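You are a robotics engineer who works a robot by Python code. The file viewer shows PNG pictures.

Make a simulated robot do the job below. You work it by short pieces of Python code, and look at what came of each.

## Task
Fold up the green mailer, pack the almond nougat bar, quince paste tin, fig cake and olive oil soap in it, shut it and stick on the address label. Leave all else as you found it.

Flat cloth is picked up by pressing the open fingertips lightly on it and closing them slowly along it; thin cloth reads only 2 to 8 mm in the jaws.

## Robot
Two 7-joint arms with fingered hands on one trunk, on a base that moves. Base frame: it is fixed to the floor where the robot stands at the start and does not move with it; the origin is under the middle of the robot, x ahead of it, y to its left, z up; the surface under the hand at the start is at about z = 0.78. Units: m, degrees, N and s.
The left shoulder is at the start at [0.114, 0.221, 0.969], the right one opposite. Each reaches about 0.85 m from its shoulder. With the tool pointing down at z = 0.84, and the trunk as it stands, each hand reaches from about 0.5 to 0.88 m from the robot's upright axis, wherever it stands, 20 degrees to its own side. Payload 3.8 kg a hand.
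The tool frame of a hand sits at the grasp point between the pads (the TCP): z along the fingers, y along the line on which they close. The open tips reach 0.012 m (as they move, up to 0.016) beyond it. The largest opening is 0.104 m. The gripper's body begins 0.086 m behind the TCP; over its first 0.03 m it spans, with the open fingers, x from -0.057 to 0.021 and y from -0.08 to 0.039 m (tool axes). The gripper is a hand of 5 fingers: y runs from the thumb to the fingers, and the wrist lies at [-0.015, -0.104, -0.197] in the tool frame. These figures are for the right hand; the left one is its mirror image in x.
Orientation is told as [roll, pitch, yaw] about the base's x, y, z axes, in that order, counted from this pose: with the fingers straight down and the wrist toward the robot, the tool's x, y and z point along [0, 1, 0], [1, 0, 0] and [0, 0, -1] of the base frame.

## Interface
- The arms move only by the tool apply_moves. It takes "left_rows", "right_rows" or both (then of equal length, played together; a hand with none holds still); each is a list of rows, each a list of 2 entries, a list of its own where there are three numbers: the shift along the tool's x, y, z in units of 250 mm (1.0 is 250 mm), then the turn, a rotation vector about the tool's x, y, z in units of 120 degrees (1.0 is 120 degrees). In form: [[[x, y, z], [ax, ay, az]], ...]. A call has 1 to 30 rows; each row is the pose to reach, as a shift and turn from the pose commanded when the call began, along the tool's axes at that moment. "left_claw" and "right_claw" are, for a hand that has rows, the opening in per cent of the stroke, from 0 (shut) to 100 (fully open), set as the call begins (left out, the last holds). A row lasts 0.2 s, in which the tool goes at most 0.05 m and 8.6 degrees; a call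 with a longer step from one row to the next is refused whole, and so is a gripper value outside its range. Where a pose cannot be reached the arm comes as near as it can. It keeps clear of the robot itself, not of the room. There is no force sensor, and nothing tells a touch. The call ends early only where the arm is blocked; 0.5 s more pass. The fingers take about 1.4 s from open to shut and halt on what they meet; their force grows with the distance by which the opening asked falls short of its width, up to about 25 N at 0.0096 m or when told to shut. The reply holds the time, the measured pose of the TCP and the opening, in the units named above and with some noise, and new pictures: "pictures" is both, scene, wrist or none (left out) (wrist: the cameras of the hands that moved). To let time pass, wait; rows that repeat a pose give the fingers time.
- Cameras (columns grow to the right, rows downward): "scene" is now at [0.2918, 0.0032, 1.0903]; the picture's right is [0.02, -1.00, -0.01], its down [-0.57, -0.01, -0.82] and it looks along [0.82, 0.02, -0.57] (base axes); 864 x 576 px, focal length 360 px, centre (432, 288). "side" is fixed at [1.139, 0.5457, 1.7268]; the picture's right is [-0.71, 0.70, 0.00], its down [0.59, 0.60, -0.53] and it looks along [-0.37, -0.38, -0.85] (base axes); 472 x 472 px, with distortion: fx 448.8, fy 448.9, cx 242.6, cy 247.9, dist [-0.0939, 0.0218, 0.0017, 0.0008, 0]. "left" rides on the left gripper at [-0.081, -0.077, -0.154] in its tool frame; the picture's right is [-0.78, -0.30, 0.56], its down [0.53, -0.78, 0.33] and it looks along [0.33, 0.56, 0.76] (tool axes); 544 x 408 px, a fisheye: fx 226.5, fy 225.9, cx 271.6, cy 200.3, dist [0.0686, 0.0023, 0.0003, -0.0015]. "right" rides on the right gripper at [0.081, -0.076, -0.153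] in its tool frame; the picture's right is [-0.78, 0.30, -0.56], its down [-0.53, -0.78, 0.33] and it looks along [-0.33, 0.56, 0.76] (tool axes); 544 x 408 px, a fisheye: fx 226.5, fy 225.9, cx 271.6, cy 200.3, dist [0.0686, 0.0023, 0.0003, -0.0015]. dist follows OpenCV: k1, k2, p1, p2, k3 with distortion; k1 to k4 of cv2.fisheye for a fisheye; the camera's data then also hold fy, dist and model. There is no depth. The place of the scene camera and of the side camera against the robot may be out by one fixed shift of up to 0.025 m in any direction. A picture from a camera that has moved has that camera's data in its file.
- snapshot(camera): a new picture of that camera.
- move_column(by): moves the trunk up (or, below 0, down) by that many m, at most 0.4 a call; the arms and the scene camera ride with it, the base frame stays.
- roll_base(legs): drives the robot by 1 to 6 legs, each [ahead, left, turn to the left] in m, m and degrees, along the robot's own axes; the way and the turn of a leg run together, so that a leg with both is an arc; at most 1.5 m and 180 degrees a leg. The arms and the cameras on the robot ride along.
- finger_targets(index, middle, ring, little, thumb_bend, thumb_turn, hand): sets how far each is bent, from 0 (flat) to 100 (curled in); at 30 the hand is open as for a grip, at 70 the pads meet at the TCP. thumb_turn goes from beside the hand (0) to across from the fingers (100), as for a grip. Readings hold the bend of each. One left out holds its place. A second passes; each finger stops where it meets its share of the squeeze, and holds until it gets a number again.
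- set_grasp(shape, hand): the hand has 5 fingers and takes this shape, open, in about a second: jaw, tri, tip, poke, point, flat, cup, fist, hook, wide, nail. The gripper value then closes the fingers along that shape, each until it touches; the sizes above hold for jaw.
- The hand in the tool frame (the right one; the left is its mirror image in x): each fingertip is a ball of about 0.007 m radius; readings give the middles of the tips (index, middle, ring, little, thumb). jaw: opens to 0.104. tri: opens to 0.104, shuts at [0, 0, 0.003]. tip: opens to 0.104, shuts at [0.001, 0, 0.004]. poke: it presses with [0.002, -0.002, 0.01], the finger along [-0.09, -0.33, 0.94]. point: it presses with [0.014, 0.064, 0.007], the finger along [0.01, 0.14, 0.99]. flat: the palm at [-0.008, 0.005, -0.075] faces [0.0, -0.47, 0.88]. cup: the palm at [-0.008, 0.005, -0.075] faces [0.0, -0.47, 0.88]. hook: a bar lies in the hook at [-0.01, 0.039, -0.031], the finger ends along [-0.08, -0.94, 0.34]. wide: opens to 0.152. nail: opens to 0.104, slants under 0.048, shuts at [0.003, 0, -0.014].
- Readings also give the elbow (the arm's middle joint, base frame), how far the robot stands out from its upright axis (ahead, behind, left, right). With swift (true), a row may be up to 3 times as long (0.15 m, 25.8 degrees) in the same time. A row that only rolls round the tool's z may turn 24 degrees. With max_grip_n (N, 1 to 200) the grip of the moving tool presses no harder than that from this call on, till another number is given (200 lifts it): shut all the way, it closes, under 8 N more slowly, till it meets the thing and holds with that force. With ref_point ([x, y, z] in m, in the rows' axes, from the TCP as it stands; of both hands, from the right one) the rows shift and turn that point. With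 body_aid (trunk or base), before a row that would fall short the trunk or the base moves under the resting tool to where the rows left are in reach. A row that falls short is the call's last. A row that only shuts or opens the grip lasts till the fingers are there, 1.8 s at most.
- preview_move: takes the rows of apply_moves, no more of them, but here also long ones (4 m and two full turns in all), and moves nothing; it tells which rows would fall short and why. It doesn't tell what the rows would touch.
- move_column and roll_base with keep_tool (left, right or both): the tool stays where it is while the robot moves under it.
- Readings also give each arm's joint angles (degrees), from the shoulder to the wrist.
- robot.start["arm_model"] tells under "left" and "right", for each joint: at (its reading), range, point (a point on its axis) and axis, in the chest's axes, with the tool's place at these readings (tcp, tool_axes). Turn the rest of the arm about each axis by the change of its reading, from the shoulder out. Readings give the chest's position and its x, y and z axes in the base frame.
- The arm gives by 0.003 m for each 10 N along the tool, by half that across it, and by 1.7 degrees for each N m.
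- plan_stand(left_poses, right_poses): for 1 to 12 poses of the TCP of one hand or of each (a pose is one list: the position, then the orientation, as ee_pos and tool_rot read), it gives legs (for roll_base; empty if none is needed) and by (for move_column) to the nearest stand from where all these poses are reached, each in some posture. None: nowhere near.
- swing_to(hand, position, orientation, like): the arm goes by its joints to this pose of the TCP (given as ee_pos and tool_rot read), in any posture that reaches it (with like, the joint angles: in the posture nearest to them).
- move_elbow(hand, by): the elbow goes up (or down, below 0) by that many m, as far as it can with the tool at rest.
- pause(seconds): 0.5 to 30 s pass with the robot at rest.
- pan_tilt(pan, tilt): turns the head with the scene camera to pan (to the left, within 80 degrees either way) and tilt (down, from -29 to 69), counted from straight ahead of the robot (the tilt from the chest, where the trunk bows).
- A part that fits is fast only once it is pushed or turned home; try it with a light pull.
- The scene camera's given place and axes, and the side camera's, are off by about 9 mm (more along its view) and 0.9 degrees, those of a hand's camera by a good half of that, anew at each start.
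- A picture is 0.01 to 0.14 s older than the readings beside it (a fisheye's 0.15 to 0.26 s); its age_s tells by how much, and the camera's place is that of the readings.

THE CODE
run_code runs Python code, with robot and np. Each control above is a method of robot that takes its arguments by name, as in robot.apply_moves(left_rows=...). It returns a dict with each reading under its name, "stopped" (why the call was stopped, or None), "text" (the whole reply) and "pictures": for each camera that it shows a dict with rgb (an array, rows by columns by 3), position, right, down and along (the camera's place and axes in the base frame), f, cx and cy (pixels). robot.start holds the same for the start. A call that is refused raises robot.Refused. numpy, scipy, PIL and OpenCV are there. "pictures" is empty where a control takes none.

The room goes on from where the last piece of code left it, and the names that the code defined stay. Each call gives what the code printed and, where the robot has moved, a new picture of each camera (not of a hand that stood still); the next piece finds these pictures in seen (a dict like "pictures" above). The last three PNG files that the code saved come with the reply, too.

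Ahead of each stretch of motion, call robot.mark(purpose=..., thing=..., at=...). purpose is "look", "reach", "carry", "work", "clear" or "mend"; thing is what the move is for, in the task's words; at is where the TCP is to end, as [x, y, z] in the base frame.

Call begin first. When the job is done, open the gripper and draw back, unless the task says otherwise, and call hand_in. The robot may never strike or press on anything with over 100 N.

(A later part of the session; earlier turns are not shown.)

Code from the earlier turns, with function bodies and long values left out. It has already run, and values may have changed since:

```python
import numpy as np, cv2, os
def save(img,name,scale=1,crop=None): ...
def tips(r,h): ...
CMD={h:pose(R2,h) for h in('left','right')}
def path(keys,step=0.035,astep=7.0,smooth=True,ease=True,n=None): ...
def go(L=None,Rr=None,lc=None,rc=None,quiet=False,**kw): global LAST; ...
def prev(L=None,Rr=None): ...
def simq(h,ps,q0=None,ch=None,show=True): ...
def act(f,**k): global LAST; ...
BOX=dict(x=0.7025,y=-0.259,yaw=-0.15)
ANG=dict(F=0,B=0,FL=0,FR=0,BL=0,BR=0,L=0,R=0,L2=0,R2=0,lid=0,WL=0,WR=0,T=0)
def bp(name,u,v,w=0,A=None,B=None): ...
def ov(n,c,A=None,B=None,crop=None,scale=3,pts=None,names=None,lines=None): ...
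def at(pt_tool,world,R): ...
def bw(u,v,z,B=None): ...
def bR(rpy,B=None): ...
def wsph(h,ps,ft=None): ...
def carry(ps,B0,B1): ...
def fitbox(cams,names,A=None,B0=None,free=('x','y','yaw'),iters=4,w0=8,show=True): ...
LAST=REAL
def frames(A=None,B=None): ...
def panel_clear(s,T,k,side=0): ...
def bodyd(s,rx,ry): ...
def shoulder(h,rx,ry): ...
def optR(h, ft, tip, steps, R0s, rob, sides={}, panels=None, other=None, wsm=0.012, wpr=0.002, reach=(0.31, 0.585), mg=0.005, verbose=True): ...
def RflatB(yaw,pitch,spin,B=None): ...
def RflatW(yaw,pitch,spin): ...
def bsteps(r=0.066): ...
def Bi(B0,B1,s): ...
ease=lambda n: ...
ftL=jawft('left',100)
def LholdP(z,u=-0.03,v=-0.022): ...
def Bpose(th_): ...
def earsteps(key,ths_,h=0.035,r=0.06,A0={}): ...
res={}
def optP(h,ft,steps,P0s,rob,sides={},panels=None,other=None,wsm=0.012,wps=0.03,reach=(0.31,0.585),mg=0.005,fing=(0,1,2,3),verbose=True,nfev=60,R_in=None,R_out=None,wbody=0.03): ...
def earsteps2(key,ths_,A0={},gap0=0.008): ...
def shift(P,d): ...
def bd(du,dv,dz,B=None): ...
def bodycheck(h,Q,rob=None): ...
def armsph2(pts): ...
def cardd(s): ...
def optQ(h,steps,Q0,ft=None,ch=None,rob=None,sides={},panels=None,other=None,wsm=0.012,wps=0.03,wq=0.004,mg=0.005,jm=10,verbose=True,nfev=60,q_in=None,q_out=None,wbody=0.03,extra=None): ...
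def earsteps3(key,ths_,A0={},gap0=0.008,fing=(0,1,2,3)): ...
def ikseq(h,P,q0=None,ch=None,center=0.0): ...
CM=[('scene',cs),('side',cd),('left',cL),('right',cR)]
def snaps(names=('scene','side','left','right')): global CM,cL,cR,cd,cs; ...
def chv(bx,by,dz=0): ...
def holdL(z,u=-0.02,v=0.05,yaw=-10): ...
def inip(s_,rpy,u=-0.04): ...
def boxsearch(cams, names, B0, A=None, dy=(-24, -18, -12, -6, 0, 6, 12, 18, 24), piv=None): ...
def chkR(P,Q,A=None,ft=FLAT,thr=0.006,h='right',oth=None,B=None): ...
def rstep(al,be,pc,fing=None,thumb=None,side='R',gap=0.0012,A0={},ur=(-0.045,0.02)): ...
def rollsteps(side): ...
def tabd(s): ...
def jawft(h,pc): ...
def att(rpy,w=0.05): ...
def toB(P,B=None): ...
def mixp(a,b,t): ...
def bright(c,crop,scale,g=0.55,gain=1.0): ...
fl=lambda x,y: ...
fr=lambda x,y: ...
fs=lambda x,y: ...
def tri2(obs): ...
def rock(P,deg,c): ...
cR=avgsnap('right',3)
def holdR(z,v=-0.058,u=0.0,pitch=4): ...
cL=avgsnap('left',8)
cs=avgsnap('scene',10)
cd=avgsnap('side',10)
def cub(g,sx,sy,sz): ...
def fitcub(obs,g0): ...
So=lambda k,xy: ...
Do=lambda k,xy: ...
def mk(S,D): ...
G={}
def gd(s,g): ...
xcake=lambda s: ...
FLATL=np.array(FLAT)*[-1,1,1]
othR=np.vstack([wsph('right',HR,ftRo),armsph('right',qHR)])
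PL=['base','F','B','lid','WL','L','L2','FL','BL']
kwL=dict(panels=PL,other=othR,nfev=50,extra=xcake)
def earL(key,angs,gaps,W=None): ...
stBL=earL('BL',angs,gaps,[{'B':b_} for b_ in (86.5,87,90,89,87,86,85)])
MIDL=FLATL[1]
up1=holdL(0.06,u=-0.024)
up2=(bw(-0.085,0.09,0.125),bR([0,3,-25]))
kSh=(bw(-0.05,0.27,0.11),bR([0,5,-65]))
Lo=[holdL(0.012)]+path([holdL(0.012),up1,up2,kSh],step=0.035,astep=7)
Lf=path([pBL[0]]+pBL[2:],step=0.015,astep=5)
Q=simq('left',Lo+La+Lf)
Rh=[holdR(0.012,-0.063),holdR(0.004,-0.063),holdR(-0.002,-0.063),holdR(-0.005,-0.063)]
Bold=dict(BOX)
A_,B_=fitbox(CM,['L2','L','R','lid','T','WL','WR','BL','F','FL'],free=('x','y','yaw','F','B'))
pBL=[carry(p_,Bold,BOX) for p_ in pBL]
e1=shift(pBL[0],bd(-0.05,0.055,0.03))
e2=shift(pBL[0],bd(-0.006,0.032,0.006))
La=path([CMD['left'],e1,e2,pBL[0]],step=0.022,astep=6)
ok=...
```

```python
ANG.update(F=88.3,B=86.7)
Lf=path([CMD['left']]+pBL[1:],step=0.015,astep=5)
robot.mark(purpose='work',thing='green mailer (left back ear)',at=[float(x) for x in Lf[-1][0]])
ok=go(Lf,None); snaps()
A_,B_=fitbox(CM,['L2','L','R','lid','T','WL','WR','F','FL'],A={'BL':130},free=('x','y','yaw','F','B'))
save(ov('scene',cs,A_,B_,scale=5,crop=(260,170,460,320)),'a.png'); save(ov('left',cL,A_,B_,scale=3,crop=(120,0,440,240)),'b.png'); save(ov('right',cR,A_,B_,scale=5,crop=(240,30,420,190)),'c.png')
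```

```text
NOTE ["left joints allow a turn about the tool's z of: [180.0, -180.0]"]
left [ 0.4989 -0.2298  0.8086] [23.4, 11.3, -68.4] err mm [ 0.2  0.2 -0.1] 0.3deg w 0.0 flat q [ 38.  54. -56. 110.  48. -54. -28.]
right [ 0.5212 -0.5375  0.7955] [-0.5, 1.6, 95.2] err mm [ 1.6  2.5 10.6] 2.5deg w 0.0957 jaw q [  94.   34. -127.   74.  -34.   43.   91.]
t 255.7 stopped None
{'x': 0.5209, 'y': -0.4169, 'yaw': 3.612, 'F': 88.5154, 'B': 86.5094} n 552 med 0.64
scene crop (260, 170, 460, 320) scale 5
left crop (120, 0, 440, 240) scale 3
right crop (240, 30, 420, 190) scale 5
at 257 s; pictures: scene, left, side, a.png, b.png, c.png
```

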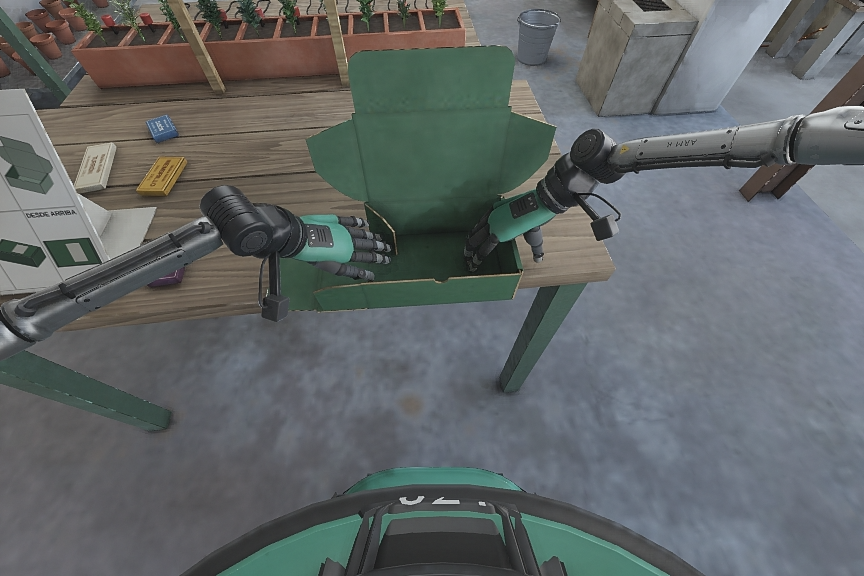

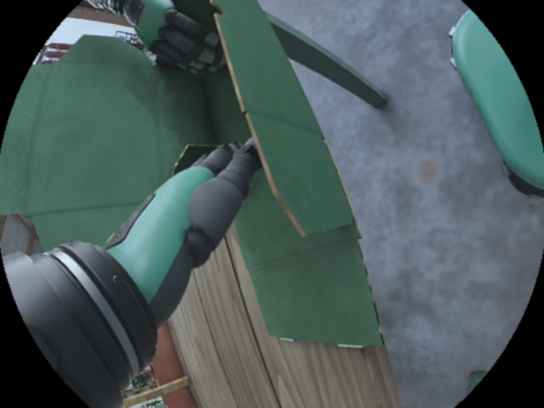

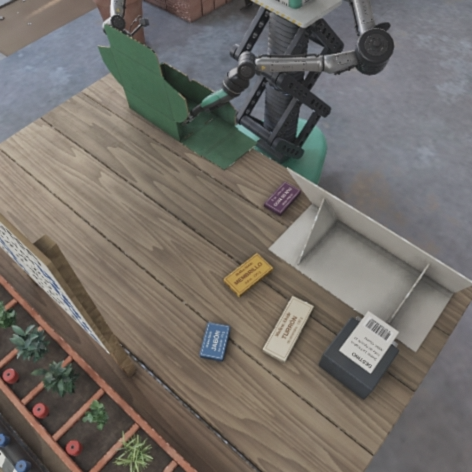

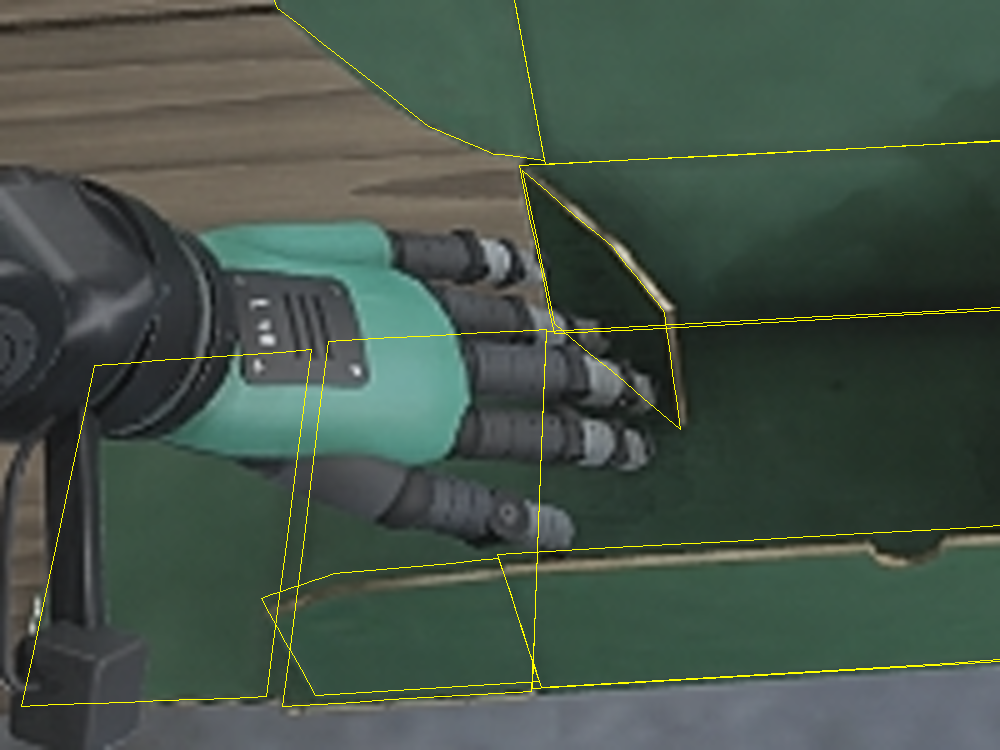

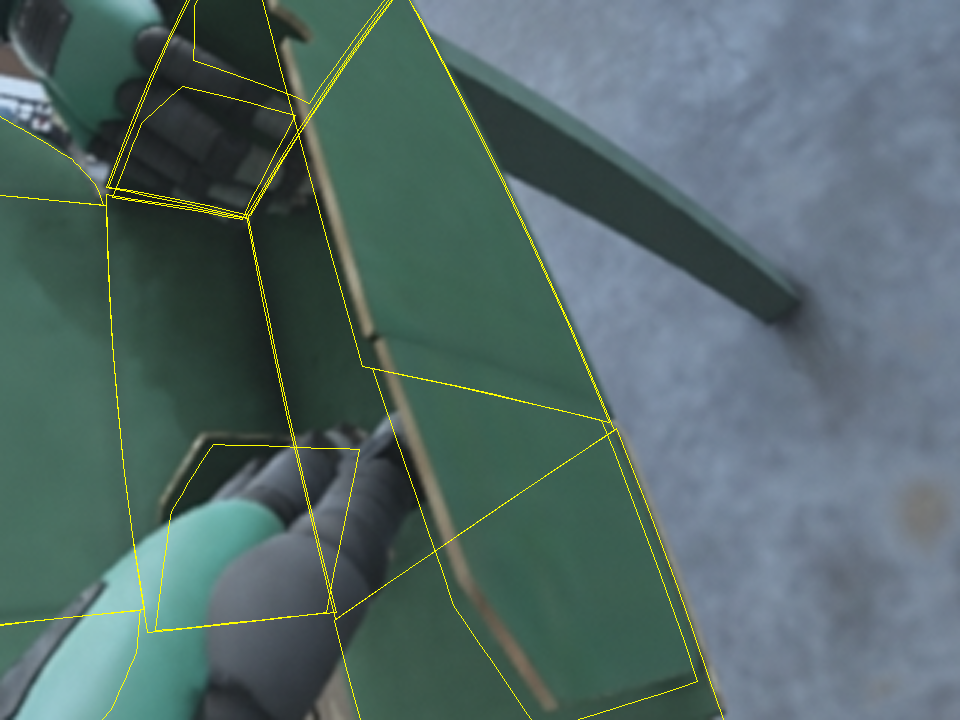

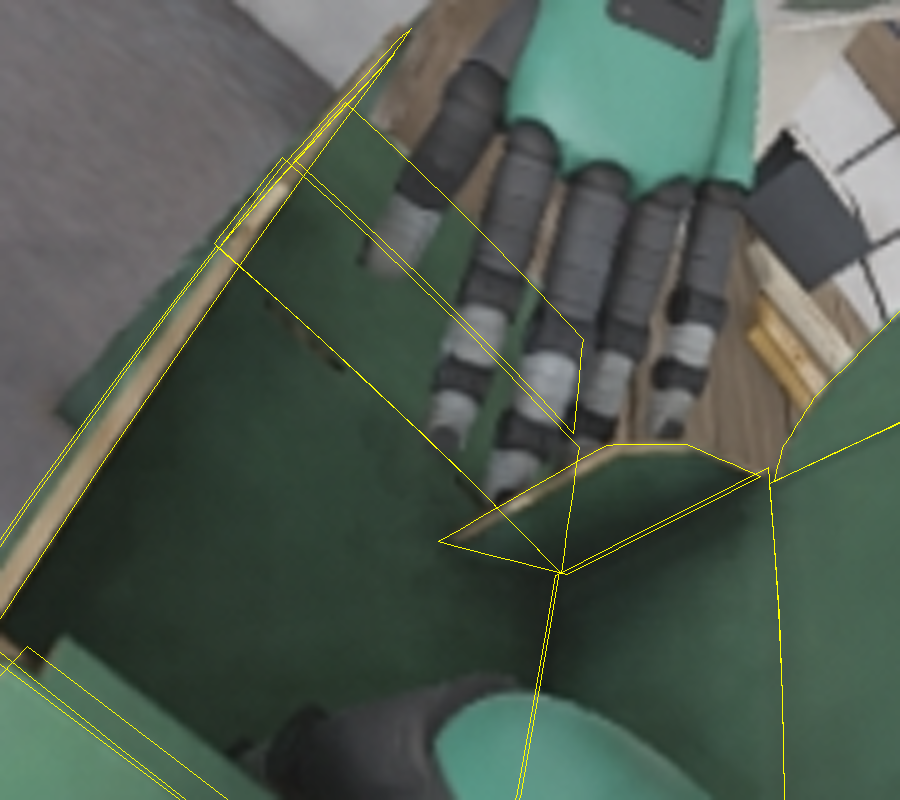

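```python
BOX.update({k:B_[k] for k in('x','y','yaw')}); ANG.update(F=86,BL=95)
stFL=earL('FL',[0,30,60,90,110,129],[0]*6,[{'F':f_} for f_ in (89,90,89,87,85,85)])
mir=lambda r:[-r[0],r[1],-r[2]]
ini=[at(FLATL[1],bp('FL',-0.079-0.03,0.178,-0.0097,s_['A']),bR(mir(r_))) for s_,r_ in zip(stFL,[[-5,-24,51],[-3,-22,57],[-2,-18,65],[-1,-15,74],[-1,-12,84],[-1,-10,93]])]
Qi=ikseq('left',ini,q0=[54,79,-104,102,31,24,18]); print(np.round(Qi))
pFL,qFL=optQ('left',stFL,Qi,ft=FLATL,sides={'FL':-1,'L':1,'L2':1,'base':1},**kwL)
pre_=shift(pFL[0],bd(-0.018,0,0.001))
c1=shift(pBL[5],bd(-0.002,0.008,0.002)); c2=at(MIDL,bw(0.0,0.175,0.045),bR([14,6,-72])); c3=at(MIDL,bw(-0.06,0.235,0.05),bR([8,-8,-62])); c4=at(MIDL,bw(-0.115,0.222,0.035),bR([5,-19,-54]))
Lb=path([CMD['left'],c1,c2,c3,c4,pre_],step=0.022,astep=6); Lf=path([pre_]+pFL,step=0.015,astep=5)
Q=simq('left',Lb+Lf); print(len(Lb),len(Lf)); print(np.round(Q[:len(Lb):2])); chkR(Lb[2:],Q[2:],ft=FLATL,h='left',oth=othR)
_=prev(Lb+Lf,None)
```

```text
[[  38.   82.  -94.  115.   72.   20.  -24.]
 [  54.   80. -102.  108.   32.   16.   19.]
 [  77.   73. -120.  101.    3.   19.   52.]
 [  88.   64. -128.   94.   -7.   26.   64.]
 [  92.   56. -132.   88.  -12.   34.   68.]
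 [  94.   49. -132.   83.  -14.   41.   68.]]
   0 [ 0.359 -0.172  0.747] [  9. -21. -53.] q [ 41.  83. -95. 113.  63.  17. -20.] mid [-0.101  0.183] {}
   1 [ 0.393 -0.177  0.749] [  7. -21. -57.] q [  55.   79. -103.  107.   31.   15.   16.] mid [-0.102  0.174] {}
   2 [ 0.424 -0.183  0.759] [  5. -18. -65.] q [  75.   72. -119.  101.    4.   20.   47.] mid [-0.107  0.173] {}
   3 [ 0.447 -0.199  0.769] [  3. -15. -73.] q [  87.   64. -128.   94.   -7.   26.   61.] mid [-0.11   0.173] {}
   4 [ 0.462 -0.211  0.778] [  2. -12. -82.] q [  92.   56. -131.   88.  -12.   34.   66.] mid [-0.112  0.174] {}
   5 [ 0.473 -0.223  0.784] [  2. -11. -91.] q [  93.   49. -132.   82.  -14.   43.   66.] mid [-0.115  0.173] {'FL': 2.1, 'e2': -1.5}
  cost 28.7 turn 43
left worst 0.0458 7.8 min [ -19.   54. -146.   82.   51.  -58. -128.] max [101. 102. -25. 124. 163.  -3. -30.] end [ 50.  54. -69.  82. 119. -58. -89.]
16 14
[[  39.   56.  -56.  110.   51.  -54.  -30.]
 [  37.   62.  -54.  110.   59.  -51.  -35.]
 [  35.   70.  -52.  109.   74.  -45.  -43.]
 [  27.   80.  -50.  111.   91.  -33.  -52.]
 [  17.   91.  -52.  113.  126.  -18.  -79.]
 [  90.   96. -135.  117.  163.  -13. -119.]
 [ 100.  102. -146.  121.  163.  -12. -121.]
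 [  99.   99. -146.  124.  163.   -7. -121.]]
every row is in reach
left fingertips at the last pose, as now bent (base frame): [[0.458, -0.312, 0.826], [0.481, -0.324, 0.822], [0.502, -0.313, 0.822], [0.525, -0.291, 0.834], [0.43, -0.269, 0.839]]
at 259 s; pictures: scene, side
```

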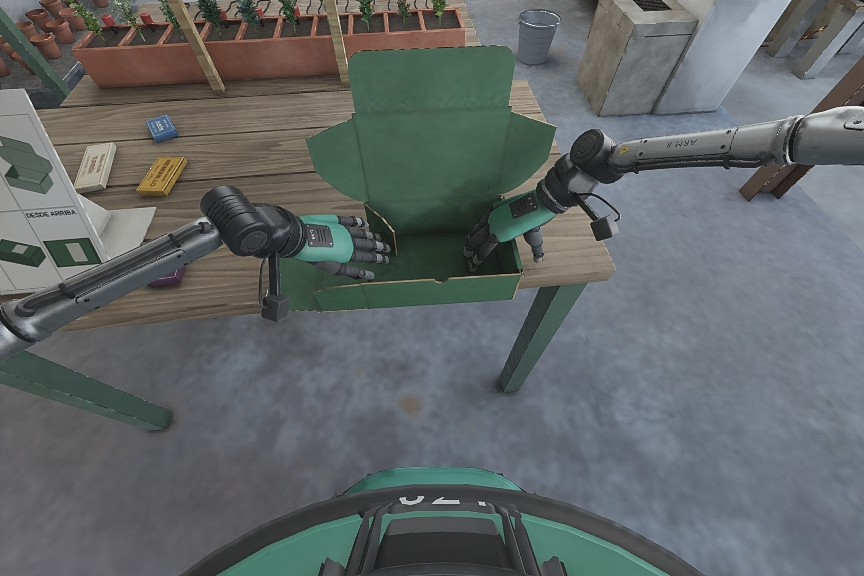

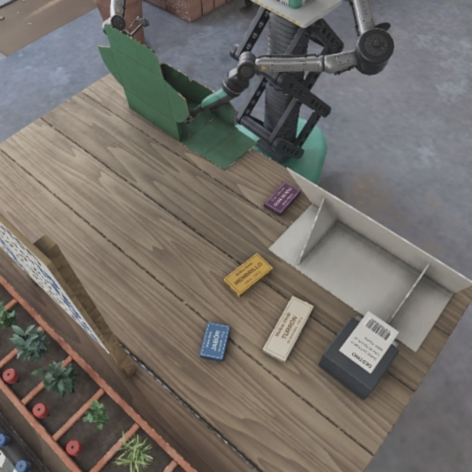

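```python
def clearscore(h,P,Q,ft,A=None,oth=None):
    m=1; T=frames(A)
    for p_,q_ in zip(P,Q):
        s=wsph(h,p_,ft); m=min(m,tabd(s).min(),min(panel_clear(s,T,k).min() for k in PL),gd(s,G['cake']).min())
    return m
rg=np.random.default_rng(1); out=[]; qL=np.array(LAST['left_joint angles'])
for it in range(60):
    r3=[rg.uniform(-5,15),rg.uniform(-22,-2),rg.uniform(-75,-40)]; r4=[rg.uniform(0,12),rg.uniform(-28,-14),rg.uniform(-62,-40)]; r2=[14,rg.uniform(0,8),rg.uniform(-72,-55)]
    ks=[CMD['left'],c1,at(MIDL,bw(0.0,0.175,0.045),bR(r2)),at(MIDL,bw(-0.06,0.235,0.05),bR(r3)),at(MIDL,bw(-0.115,0.222,0.035),bR(r4)),pre_]
    Pp=path(ks,step=0.022,astep=6); Q=simq('left',Pp,show=False); dq=np.abs(np.diff(np.vstack([qL,Q]),axis=0)).max()
    if Q[-1][5]>0 and abs(Q[-1][4])<130: out.append((dq,r2,r3,r4,Q[-1],Pp,Q))
out.sort(key=lambda t:t[0]); print(len(out))
for o in out[:6]: print(round(o[0]),np.round(o[1]),np.round(o[2]),np.round(o[3]),np.round(o[4]),len(o[5]),round(clearscore('left',o[5][3:],o[6][3:],FLATL)*1000,1))
```

```text
15
12 [ 14.   2. -70.] [  7.  -4. -51.] [  6. -27. -51.] [  5.  84. -60. 115.  59.  16. -19.] 16 5.4
13 [ 14.   5. -67.] [  6. -14. -47.] [  7. -16. -46.] [ 11.  84. -66. 115.  61.  16. -20.] 16 1.3
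16 [ 14.   7. -57.] [ 13. -14. -54.] [  0. -19. -42.] [ 24.  85. -80. 115.  64.  18. -22.] 17 -3.6
16 [ 14.   1. -69.] [  7.  -5. -50.] [  4. -22. -54.] [  3.  84. -57. 115.  59.  16. -19.] 16 3.5
17 [ 14.   2. -68.] [ 10. -19. -47.] [ 10. -26. -48.] [  7.  84. -62. 115.  60.  16. -20.] 16 2.1
20 [ 14.   3. -63.] [ 14.  -3. -52.] [  3. -18. -57.] [ 19.  84. -75. 115.  63.  17. -22.] 16 -3.2
at 259 s; pictures: none, as the robot has not moved
```

```python
_,r2,r3,r4,_,_,_=out[0]
ks=[CMD['left'],c1,at(MIDL,bw(0.0,0.178,0.045),bR(r2)),at(MIDL,bw(-0.06,0.242,0.05),bR(r3)),at(MIDL,bw(-0.118,0.227,0.037),bR(r4)),pre_]
Lb=path(ks,step=0.022,astep=6); Lf=path([pre_]+pFL,step=0.015,astep=5); Q=simq('left',Lb+Lf); print(np.round(Q[len(Lb)-1]),clearscore('left',Lb[3:],Q[3:],FLATL))
if Q[len(Lb)-1][5]>0:
    robot.mark(purpose='reach',thing='green mailer (left front ear)',at=[float(x) for x in pre_[0]])
    ok=go(Lb,None); snaps()
    A_,B_=fitbox(CM,['L2','L','R','lid','T','WL','WR','F','FL'],A={'BL':95},free=('x','y','yaw','F','B'))
    save(ov('scene',cs,A_,B_,scale=5,crop=(240,170,460,350)),'a.png'); save(ov('right',cR,A_,B_,scale=5,crop=(240,30,420,190)),'c.png')
```

```text
left worst 0.0002 0.0 min [  -3.   55. -108.   82.  -36.  -54.  -46.] max [ 78.  99. -46. 123.  84.  47.  80.] end [  78.   55. -108.   82.  -36.   47.   79.]
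[ -0.  83. -54. 115.  58.  15. -18.] 0.007290075371050276
NOTE ["left joints allow a turn about the tool's z of: [0.0, 0.0]"]
left [ 0.3412 -0.1737  0.7473] [8.9, -21.2, -52.6] err mm [ 0.3 -0.4 -0.2] 0.3deg w 0.0 flat q [ -4.  83. -50. 115.  56.  15. -17.]
right [ 0.5206 -0.5377  0.7967] [-0.6, 1.5, 95.2] err mm [ 1.   2.3 11.8] 2.6deg w 0.0956 jaw q [  94.   33. -127.   74.  -34.   43.   91.]
t 263.0 stopped None
{'x': 0.5206, 'y': -0.4176, 'yaw': 4.0109, 'F': 88.9596, 'B': 86.4129} n 629 med 0.61
scene crop (240, 170, 460, 350) scale 5
right crop (240, 30, 420, 190) scale 5
at 264 s; pictures: scene, left, side, a.png, c.png
```

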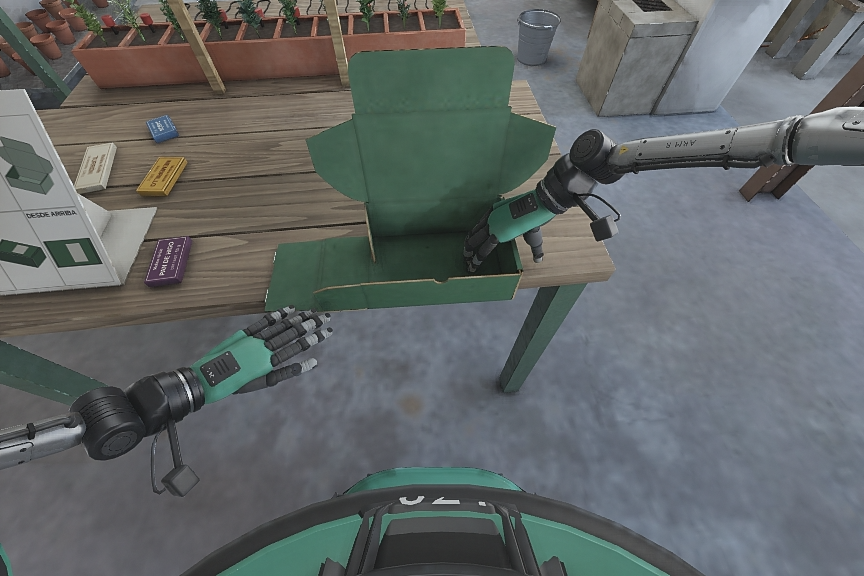

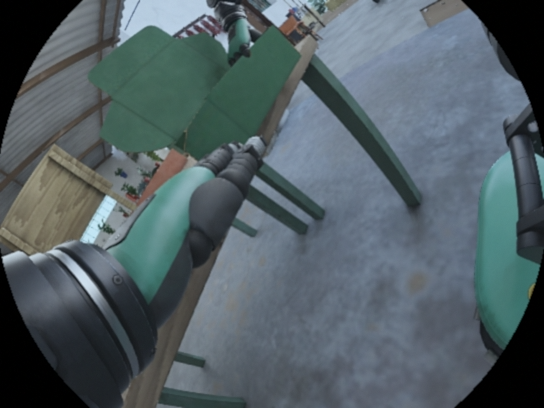

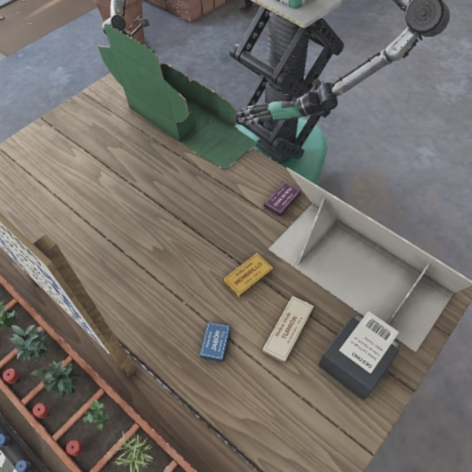

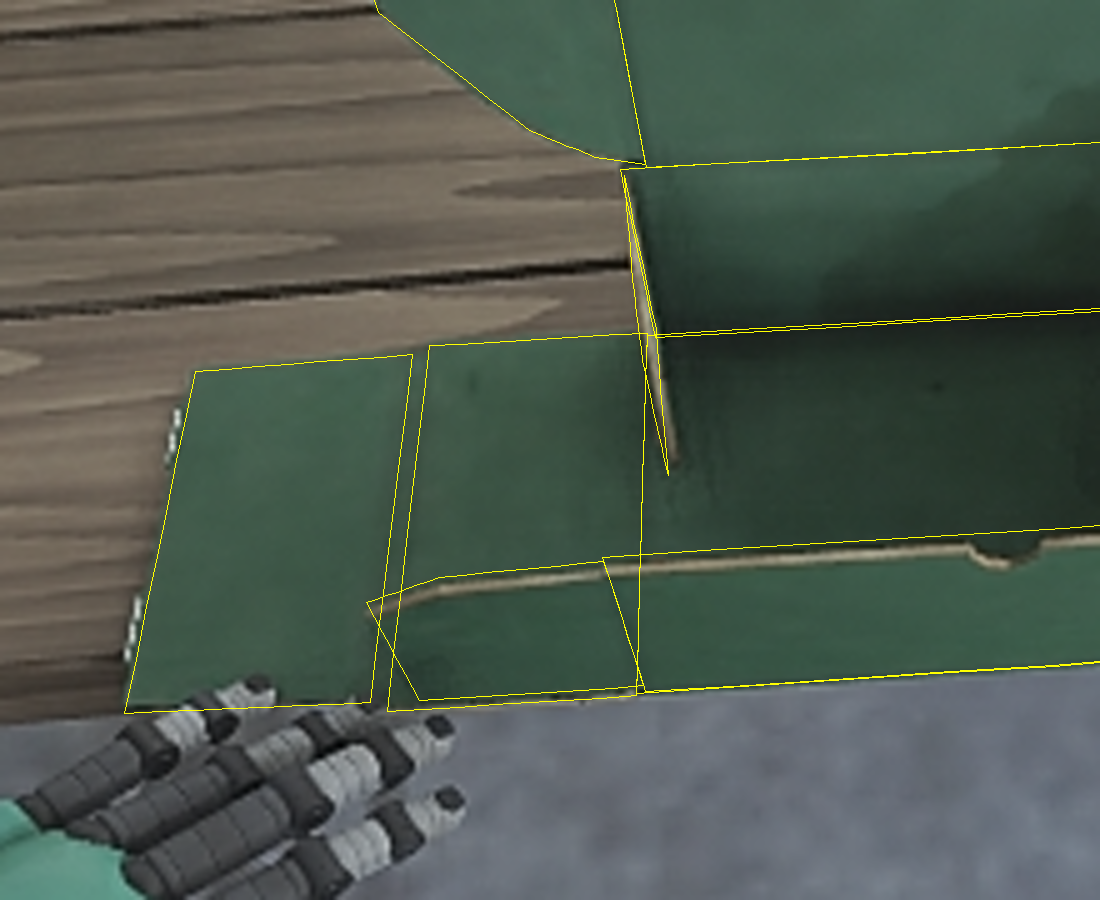

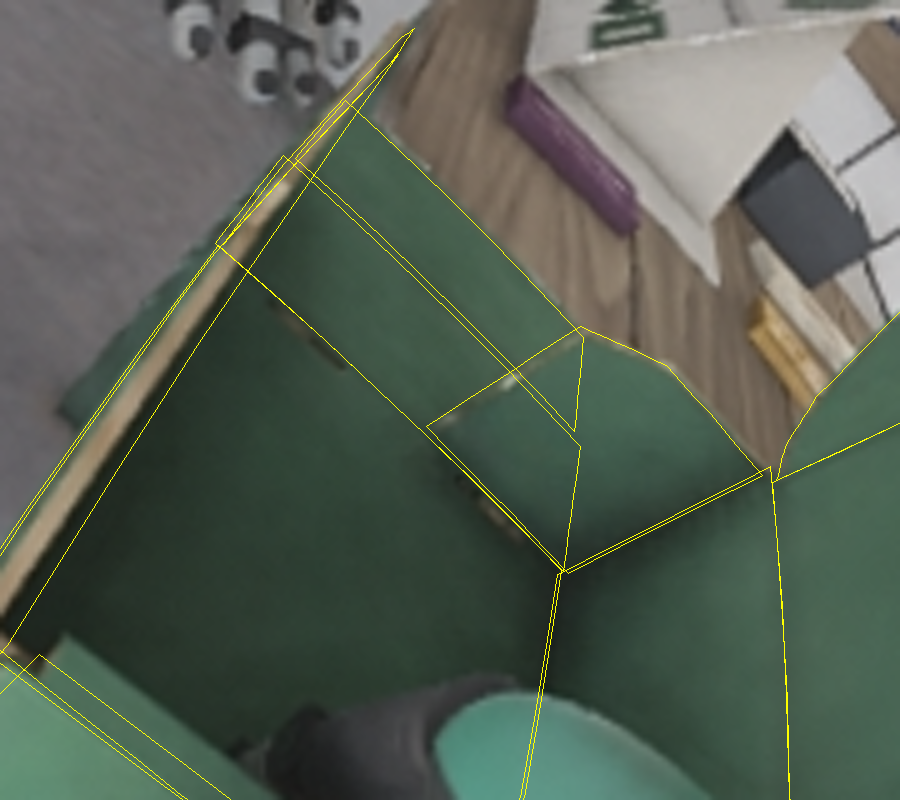

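```python
ANG.update(F=85.5,BL=97)
robot.mark(purpose='work',thing='green mailer (left front ear)',at=[float(x) for x in Lf[-1][0]])
ok=go(Lf,None); snaps()
A_,B_=fitbox(CM,['L2','L','R','lid','T','WL','WR'],A={'FL':130},free=('x','y','yaw','B'))
save(ov('scene',cs,A_,B_,scale=5,crop=(240,170,460,350)),'a.png'); save(ov('right',cR,A_,B_,scale=5,crop=(240,30,420,190)),'c.png')
```

```text
NOTE ["left joints allow a turn about the tool's z of: [260.0, -50.0]"]
left [ 0.4744 -0.2214  0.7833] [1.8, -10.9, -91.3] err mm [ 1.5  1.7 -0.3] 0.3deg w 0.0961 flat q [  76.   55. -105.   81.  -37.   48.   80.]
right [ 0.5209 -0.5375  0.7967] [-0.6, 1.5, 95.2] err mm [ 1.3  2.5 11.8] 2.6deg w 0.0956 jaw q [  94.   33. -127.   74.  -34.   43.   91.]
t 267.5 stopped None
{'x': 0.5224, 'y': -0.4177, 'yaw': 3.9719, 'B': 86.906} n 459 med 0.62
scene crop (240, 170, 460, 350) scale 5
right crop (240, 30, 420, 190) scale 5
at 269 s; pictures: scene, left, side, a.png, c.png
```

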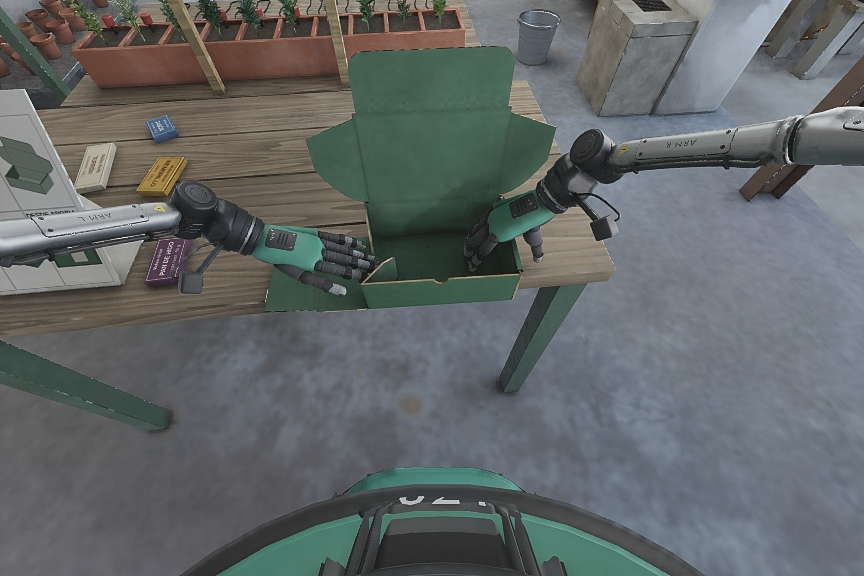

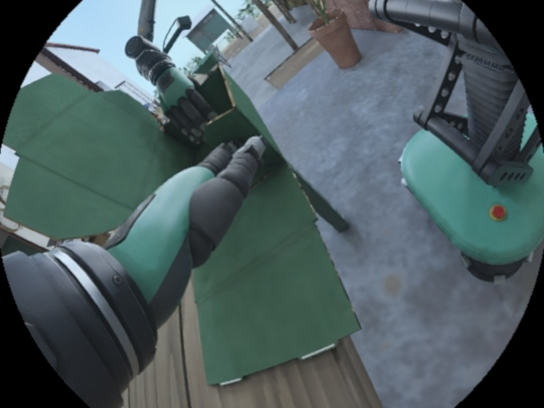

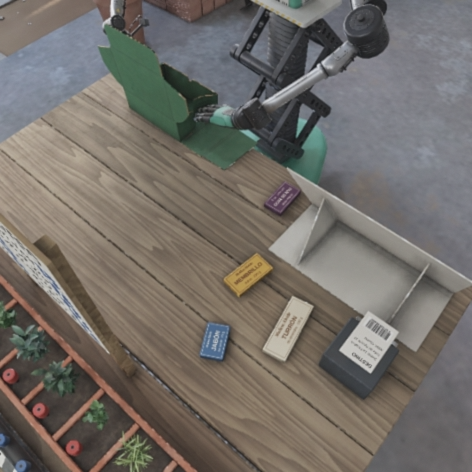

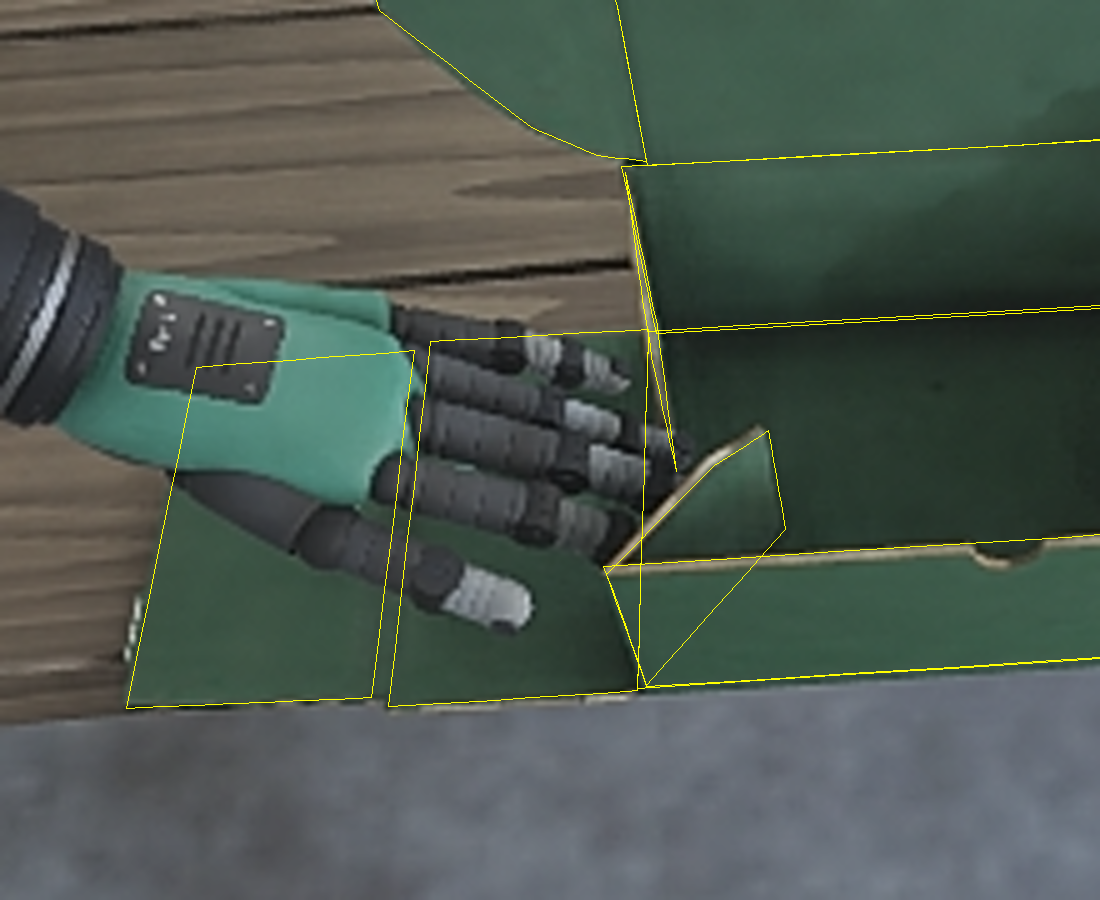

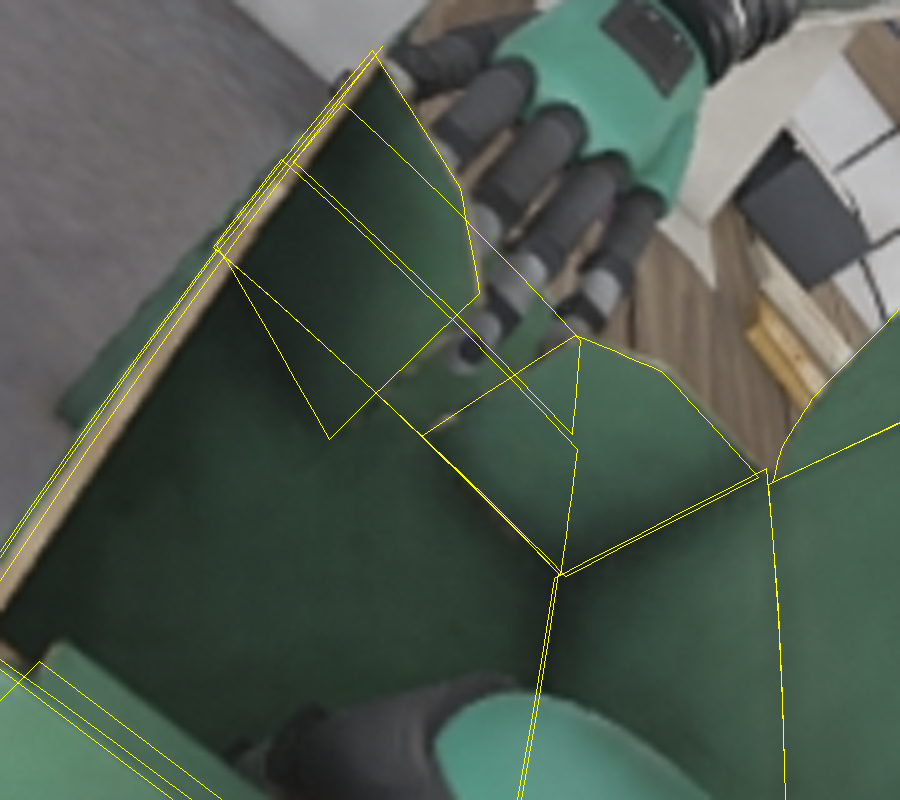

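```python
BOX.update(x=0.5215,y=-0.4176,yaw=4.0); ANG.update(FL=93)
stL=[dict(A={'L':a_},con=[dict(panel='L',reg=(-0.067,0.04,0.1235+0.058,0.1235+0.072),fing=(0,1,2,3),gap=0.012 if i_==0 else 0.0012)]) for i_,a_ in enumerate([0,0,20,45,70,90])]
for s_ in stL[3:]: s_['con'][0]['reg']=(-0.05,0.04,0.1235+0.058,0.1235+0.072)
ini=[at(FLATL[1],bp('L',u_,0.188,-0.0085-s_['con'][0]['gap'],s_['A']),bR([0,p_,-y_])) for s_,p_,y_,u_ in zip(stL,[-42,-42,-40,-36,-32,-28],[38,38,46,55,62,65],[-.067,-.067,-.063,-.05,-.045,-.04])]
Qi=ikseq('left',ini,q0=[30,58,-87,76,47,47,5])
pLf,qLf=optQ('left',stL,Qi,ft=FLATL,sides={'L':-1,'L2':-1},**kwL)
k0=shift(pFL[4],bd(0.002,0.008,0.001)); k0b=at(MIDL,bw(-0.04,0.175,0.036),bR([1,-17,-72])); k1=at(MIDL,bw(-0.098,0.185,0.032),bR([1,-25,-55])); k2=at(MIDL,bw(-0.114,0.185,0.003),bR([1,-33,-45])); k3=at(MIDL,bw(-0.096,0.184,-0.025),bR([1,-41,-40]))
Lin=path([CMD['left'],k0,k0b,k1,k2,k3,pLf[0]],step=0.02,astep=6); Lf=path(pLf,step=0.012,astep=5)
Q=simq('left',Lin+Lf); chkR(Lin[3:],Q[3:],ft=FLATL,h='left',oth=othR)
r_p=prev(Lin,None)
if 'every row is in reach' in r_p['text']:
    robot.mark(purpose='reach',thing='green mailer (left side wall)',at=[float(x) for x in Lin[-1][0]])
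    ok=go(Lin,None); snaps()
    A_,B_=fitbox(CM,['L2','L','R','lid','T','WL','WR'],free=('x','y','yaw','B'))
    save(ov('scene',cs,A_,B_,scale=5,crop=(240,170,460,350)),'a.png'); save(ov('right',cR,A_,B_,scale=5,crop=(240,30,420,190)),'c.png')
```

```text
0 [ 0.382 -0.208  0.677] [  1. -42. -35.] q [ 18.  60. -81.  87.  63.  46. -14.] mid [-0.067  0.184] {}
   1 [ 0.382 -0.209  0.688] [  1. -42. -37.] q [ 19.  62. -81.  90.  62.  44. -14.] mid [-0.067  0.181] {}
   2 [ 0.389 -0.199  0.711] [  2. -39. -45.] q [ 25.  67. -83.  93.  52.  40.  -4.] mid [-0.063  0.182] {}
   3 [ 0.407 -0.193  0.741] [  3. -36. -53.] q [ 37.  72. -88.  95.  36.  34.  13.] mid [-0.05   0.185] {}
   4 [ 0.418 -0.204  0.767] [  0. -32. -58.] q [ 48.  73. -93.  98.  21.  29.  31.] mid [-0.041  0.188] {}
   5 [ 0.425 -0.22   0.784] [ -1. -29. -60.] q [ 56.  73. -98. 101.  10.  25.  44.] mid [-0.035  0.193] {}
  cost 11.6 turn 29
left worst 0.0002 0.0 min [  16.   58. -105.   84.  -36.   20.  -19.] max [ 75.  83. -81. 111.  65.  47.  80.] end [ 57.  73. -99. 101.  11.  25.  43.]
every row is in reach
left fingertips at the last pose, as now bent (base frame): [[0.418, -0.249, 0.767], [0.442, -0.238, 0.763], [0.446, -0.215, 0.755], [0.439, -0.182, 0.754], [0.367, -0.248, 0.749]]
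NOTE ["left joints allow a turn about the tool's z of: [140.0, -120.0]"]
left [ 0.3816 -0.2092  0.6763] [1.1, -41.8, -35.5] err mm [-0.2 -0.7 -0.5] 0.2deg w 0.0001 flat q [ 18.  60. -81.  87.  63.  46. -15.]
right [ 0.5209 -0.5373  0.7969] [-0.7, 1.5, 95.0] err mm [ 1.3  2.7 12. ] 2.6deg w 0.0962 jaw q [  94.   33. -127.   74.  -34.   43.   91.]
t 275.4 stopped None
{'x': 0.5221, 'y': -0.4177, 'yaw': 4.1083, 'B': 86.6727} n 462 med 0.40
scene crop (240, 170, 460, 350) scale 5
right crop (240, 30, 420, 190) scale 5
at 276 s; pictures: scene, left, side, a.png, c.png
```

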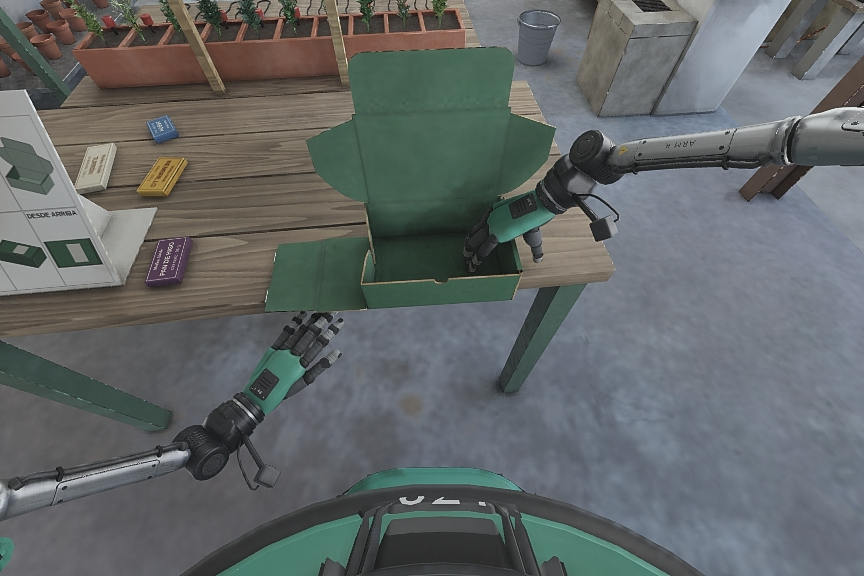

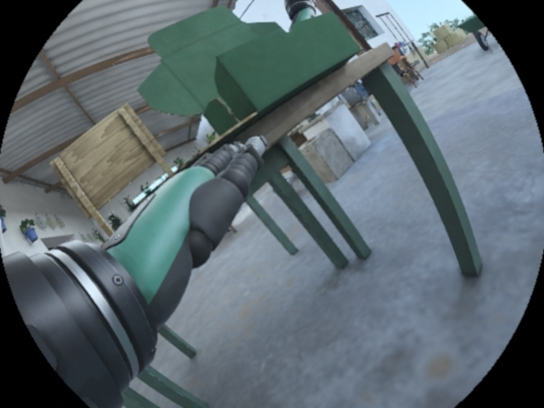

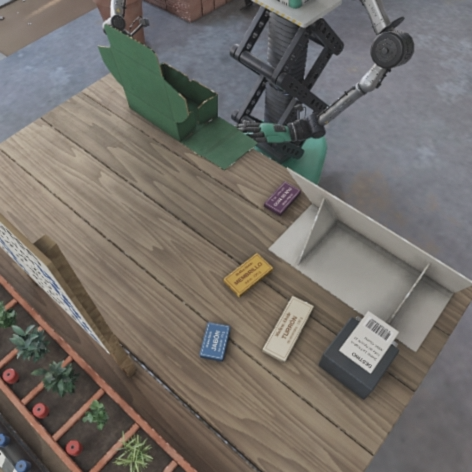

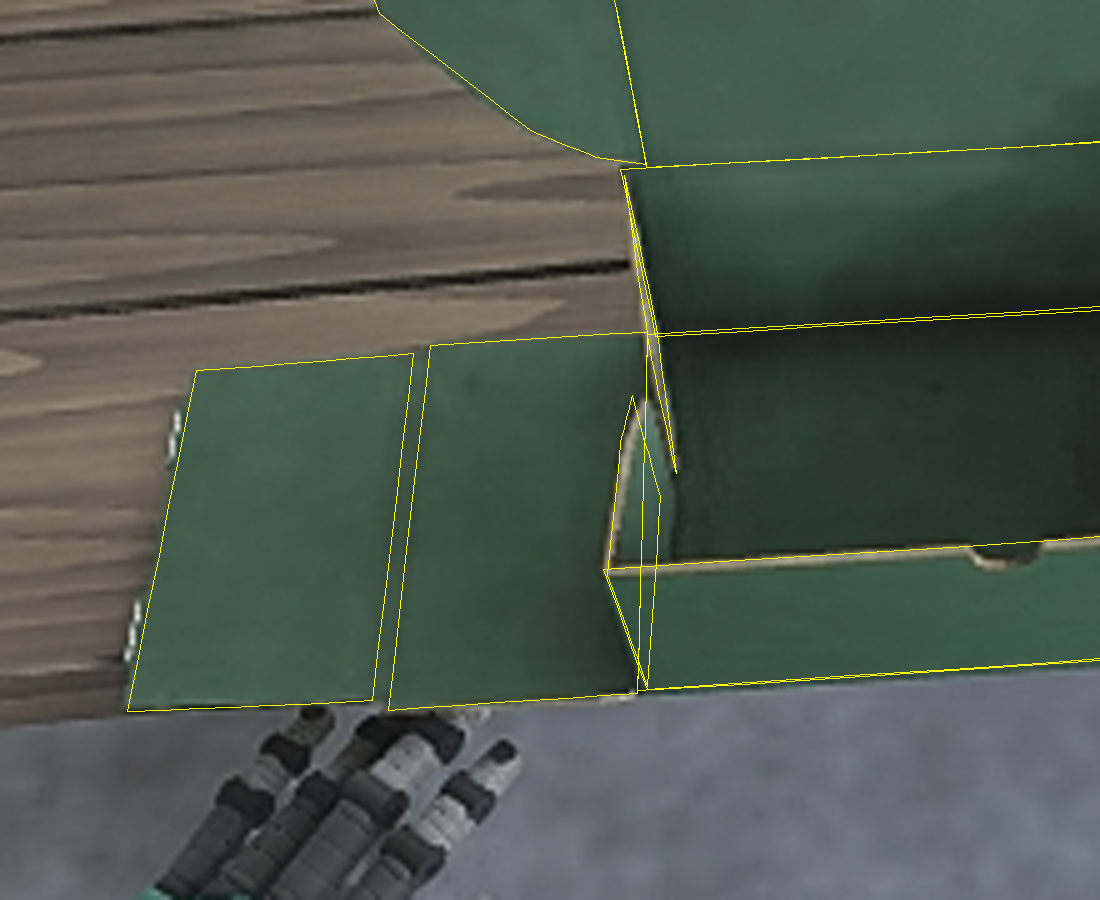

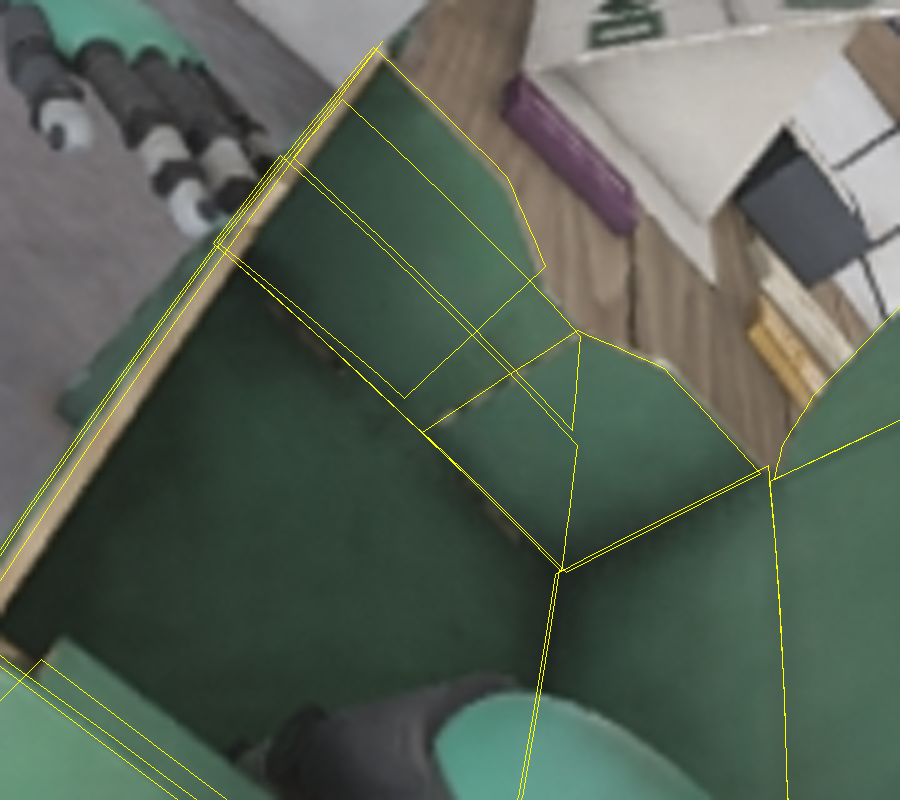

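```python
ANG.update(FL=97); BOX.update({k:B_[k] for k in('x','y','yaw')})
robot.mark(purpose='work',thing='green mailer (left side wall)',at=[float(x) for x in Lf[-1][0]])
ok=go(Lf,None); snaps()
A_,B_=fitbox(CM,['L2','L','R','lid','T','WL','WR'],A={'L':89},free=('x','y','yaw','L','L2'))
save(ov('scene',cs,A_,B_,scale=4,crop=(240,120,480,350)),'a.png'); save(ov('left',cL,A_,B_,scale=2.5),'c.png')
```

```text
NOTE ["left joints allow a turn about the tool's z of: [240.0, -20.0]"]
left [ 0.4246 -0.2155  0.7837] [-0.8, -29.8, -59.5] err mm [-0.7  5.  -0.4] 0.8deg w 0.0001 flat q [ 55.  73. -97. 101.  12.  26.  42.]
right [ 0.525  -0.5342  0.7955] [-0.9, 1.6, 94.4] err mm [ 5.4  5.8 10.6] 2.6deg w 0.0957 jaw q [  94.   33. -127.   74.  -34.   42.   92.]
t 279.7 stopped None
{'x': 0.5278, 'y': -0.4151, 'yaw': 0.6795, 'L': 91.2535, 'L2': -1.0663} n 454 med 0.62
scene crop (240, 120, 480, 350) scale 4
left crop (76, 21, 354, 234) scale 2.5
at 281 s; pictures: scene, right, left, side, a.png, c.png
```

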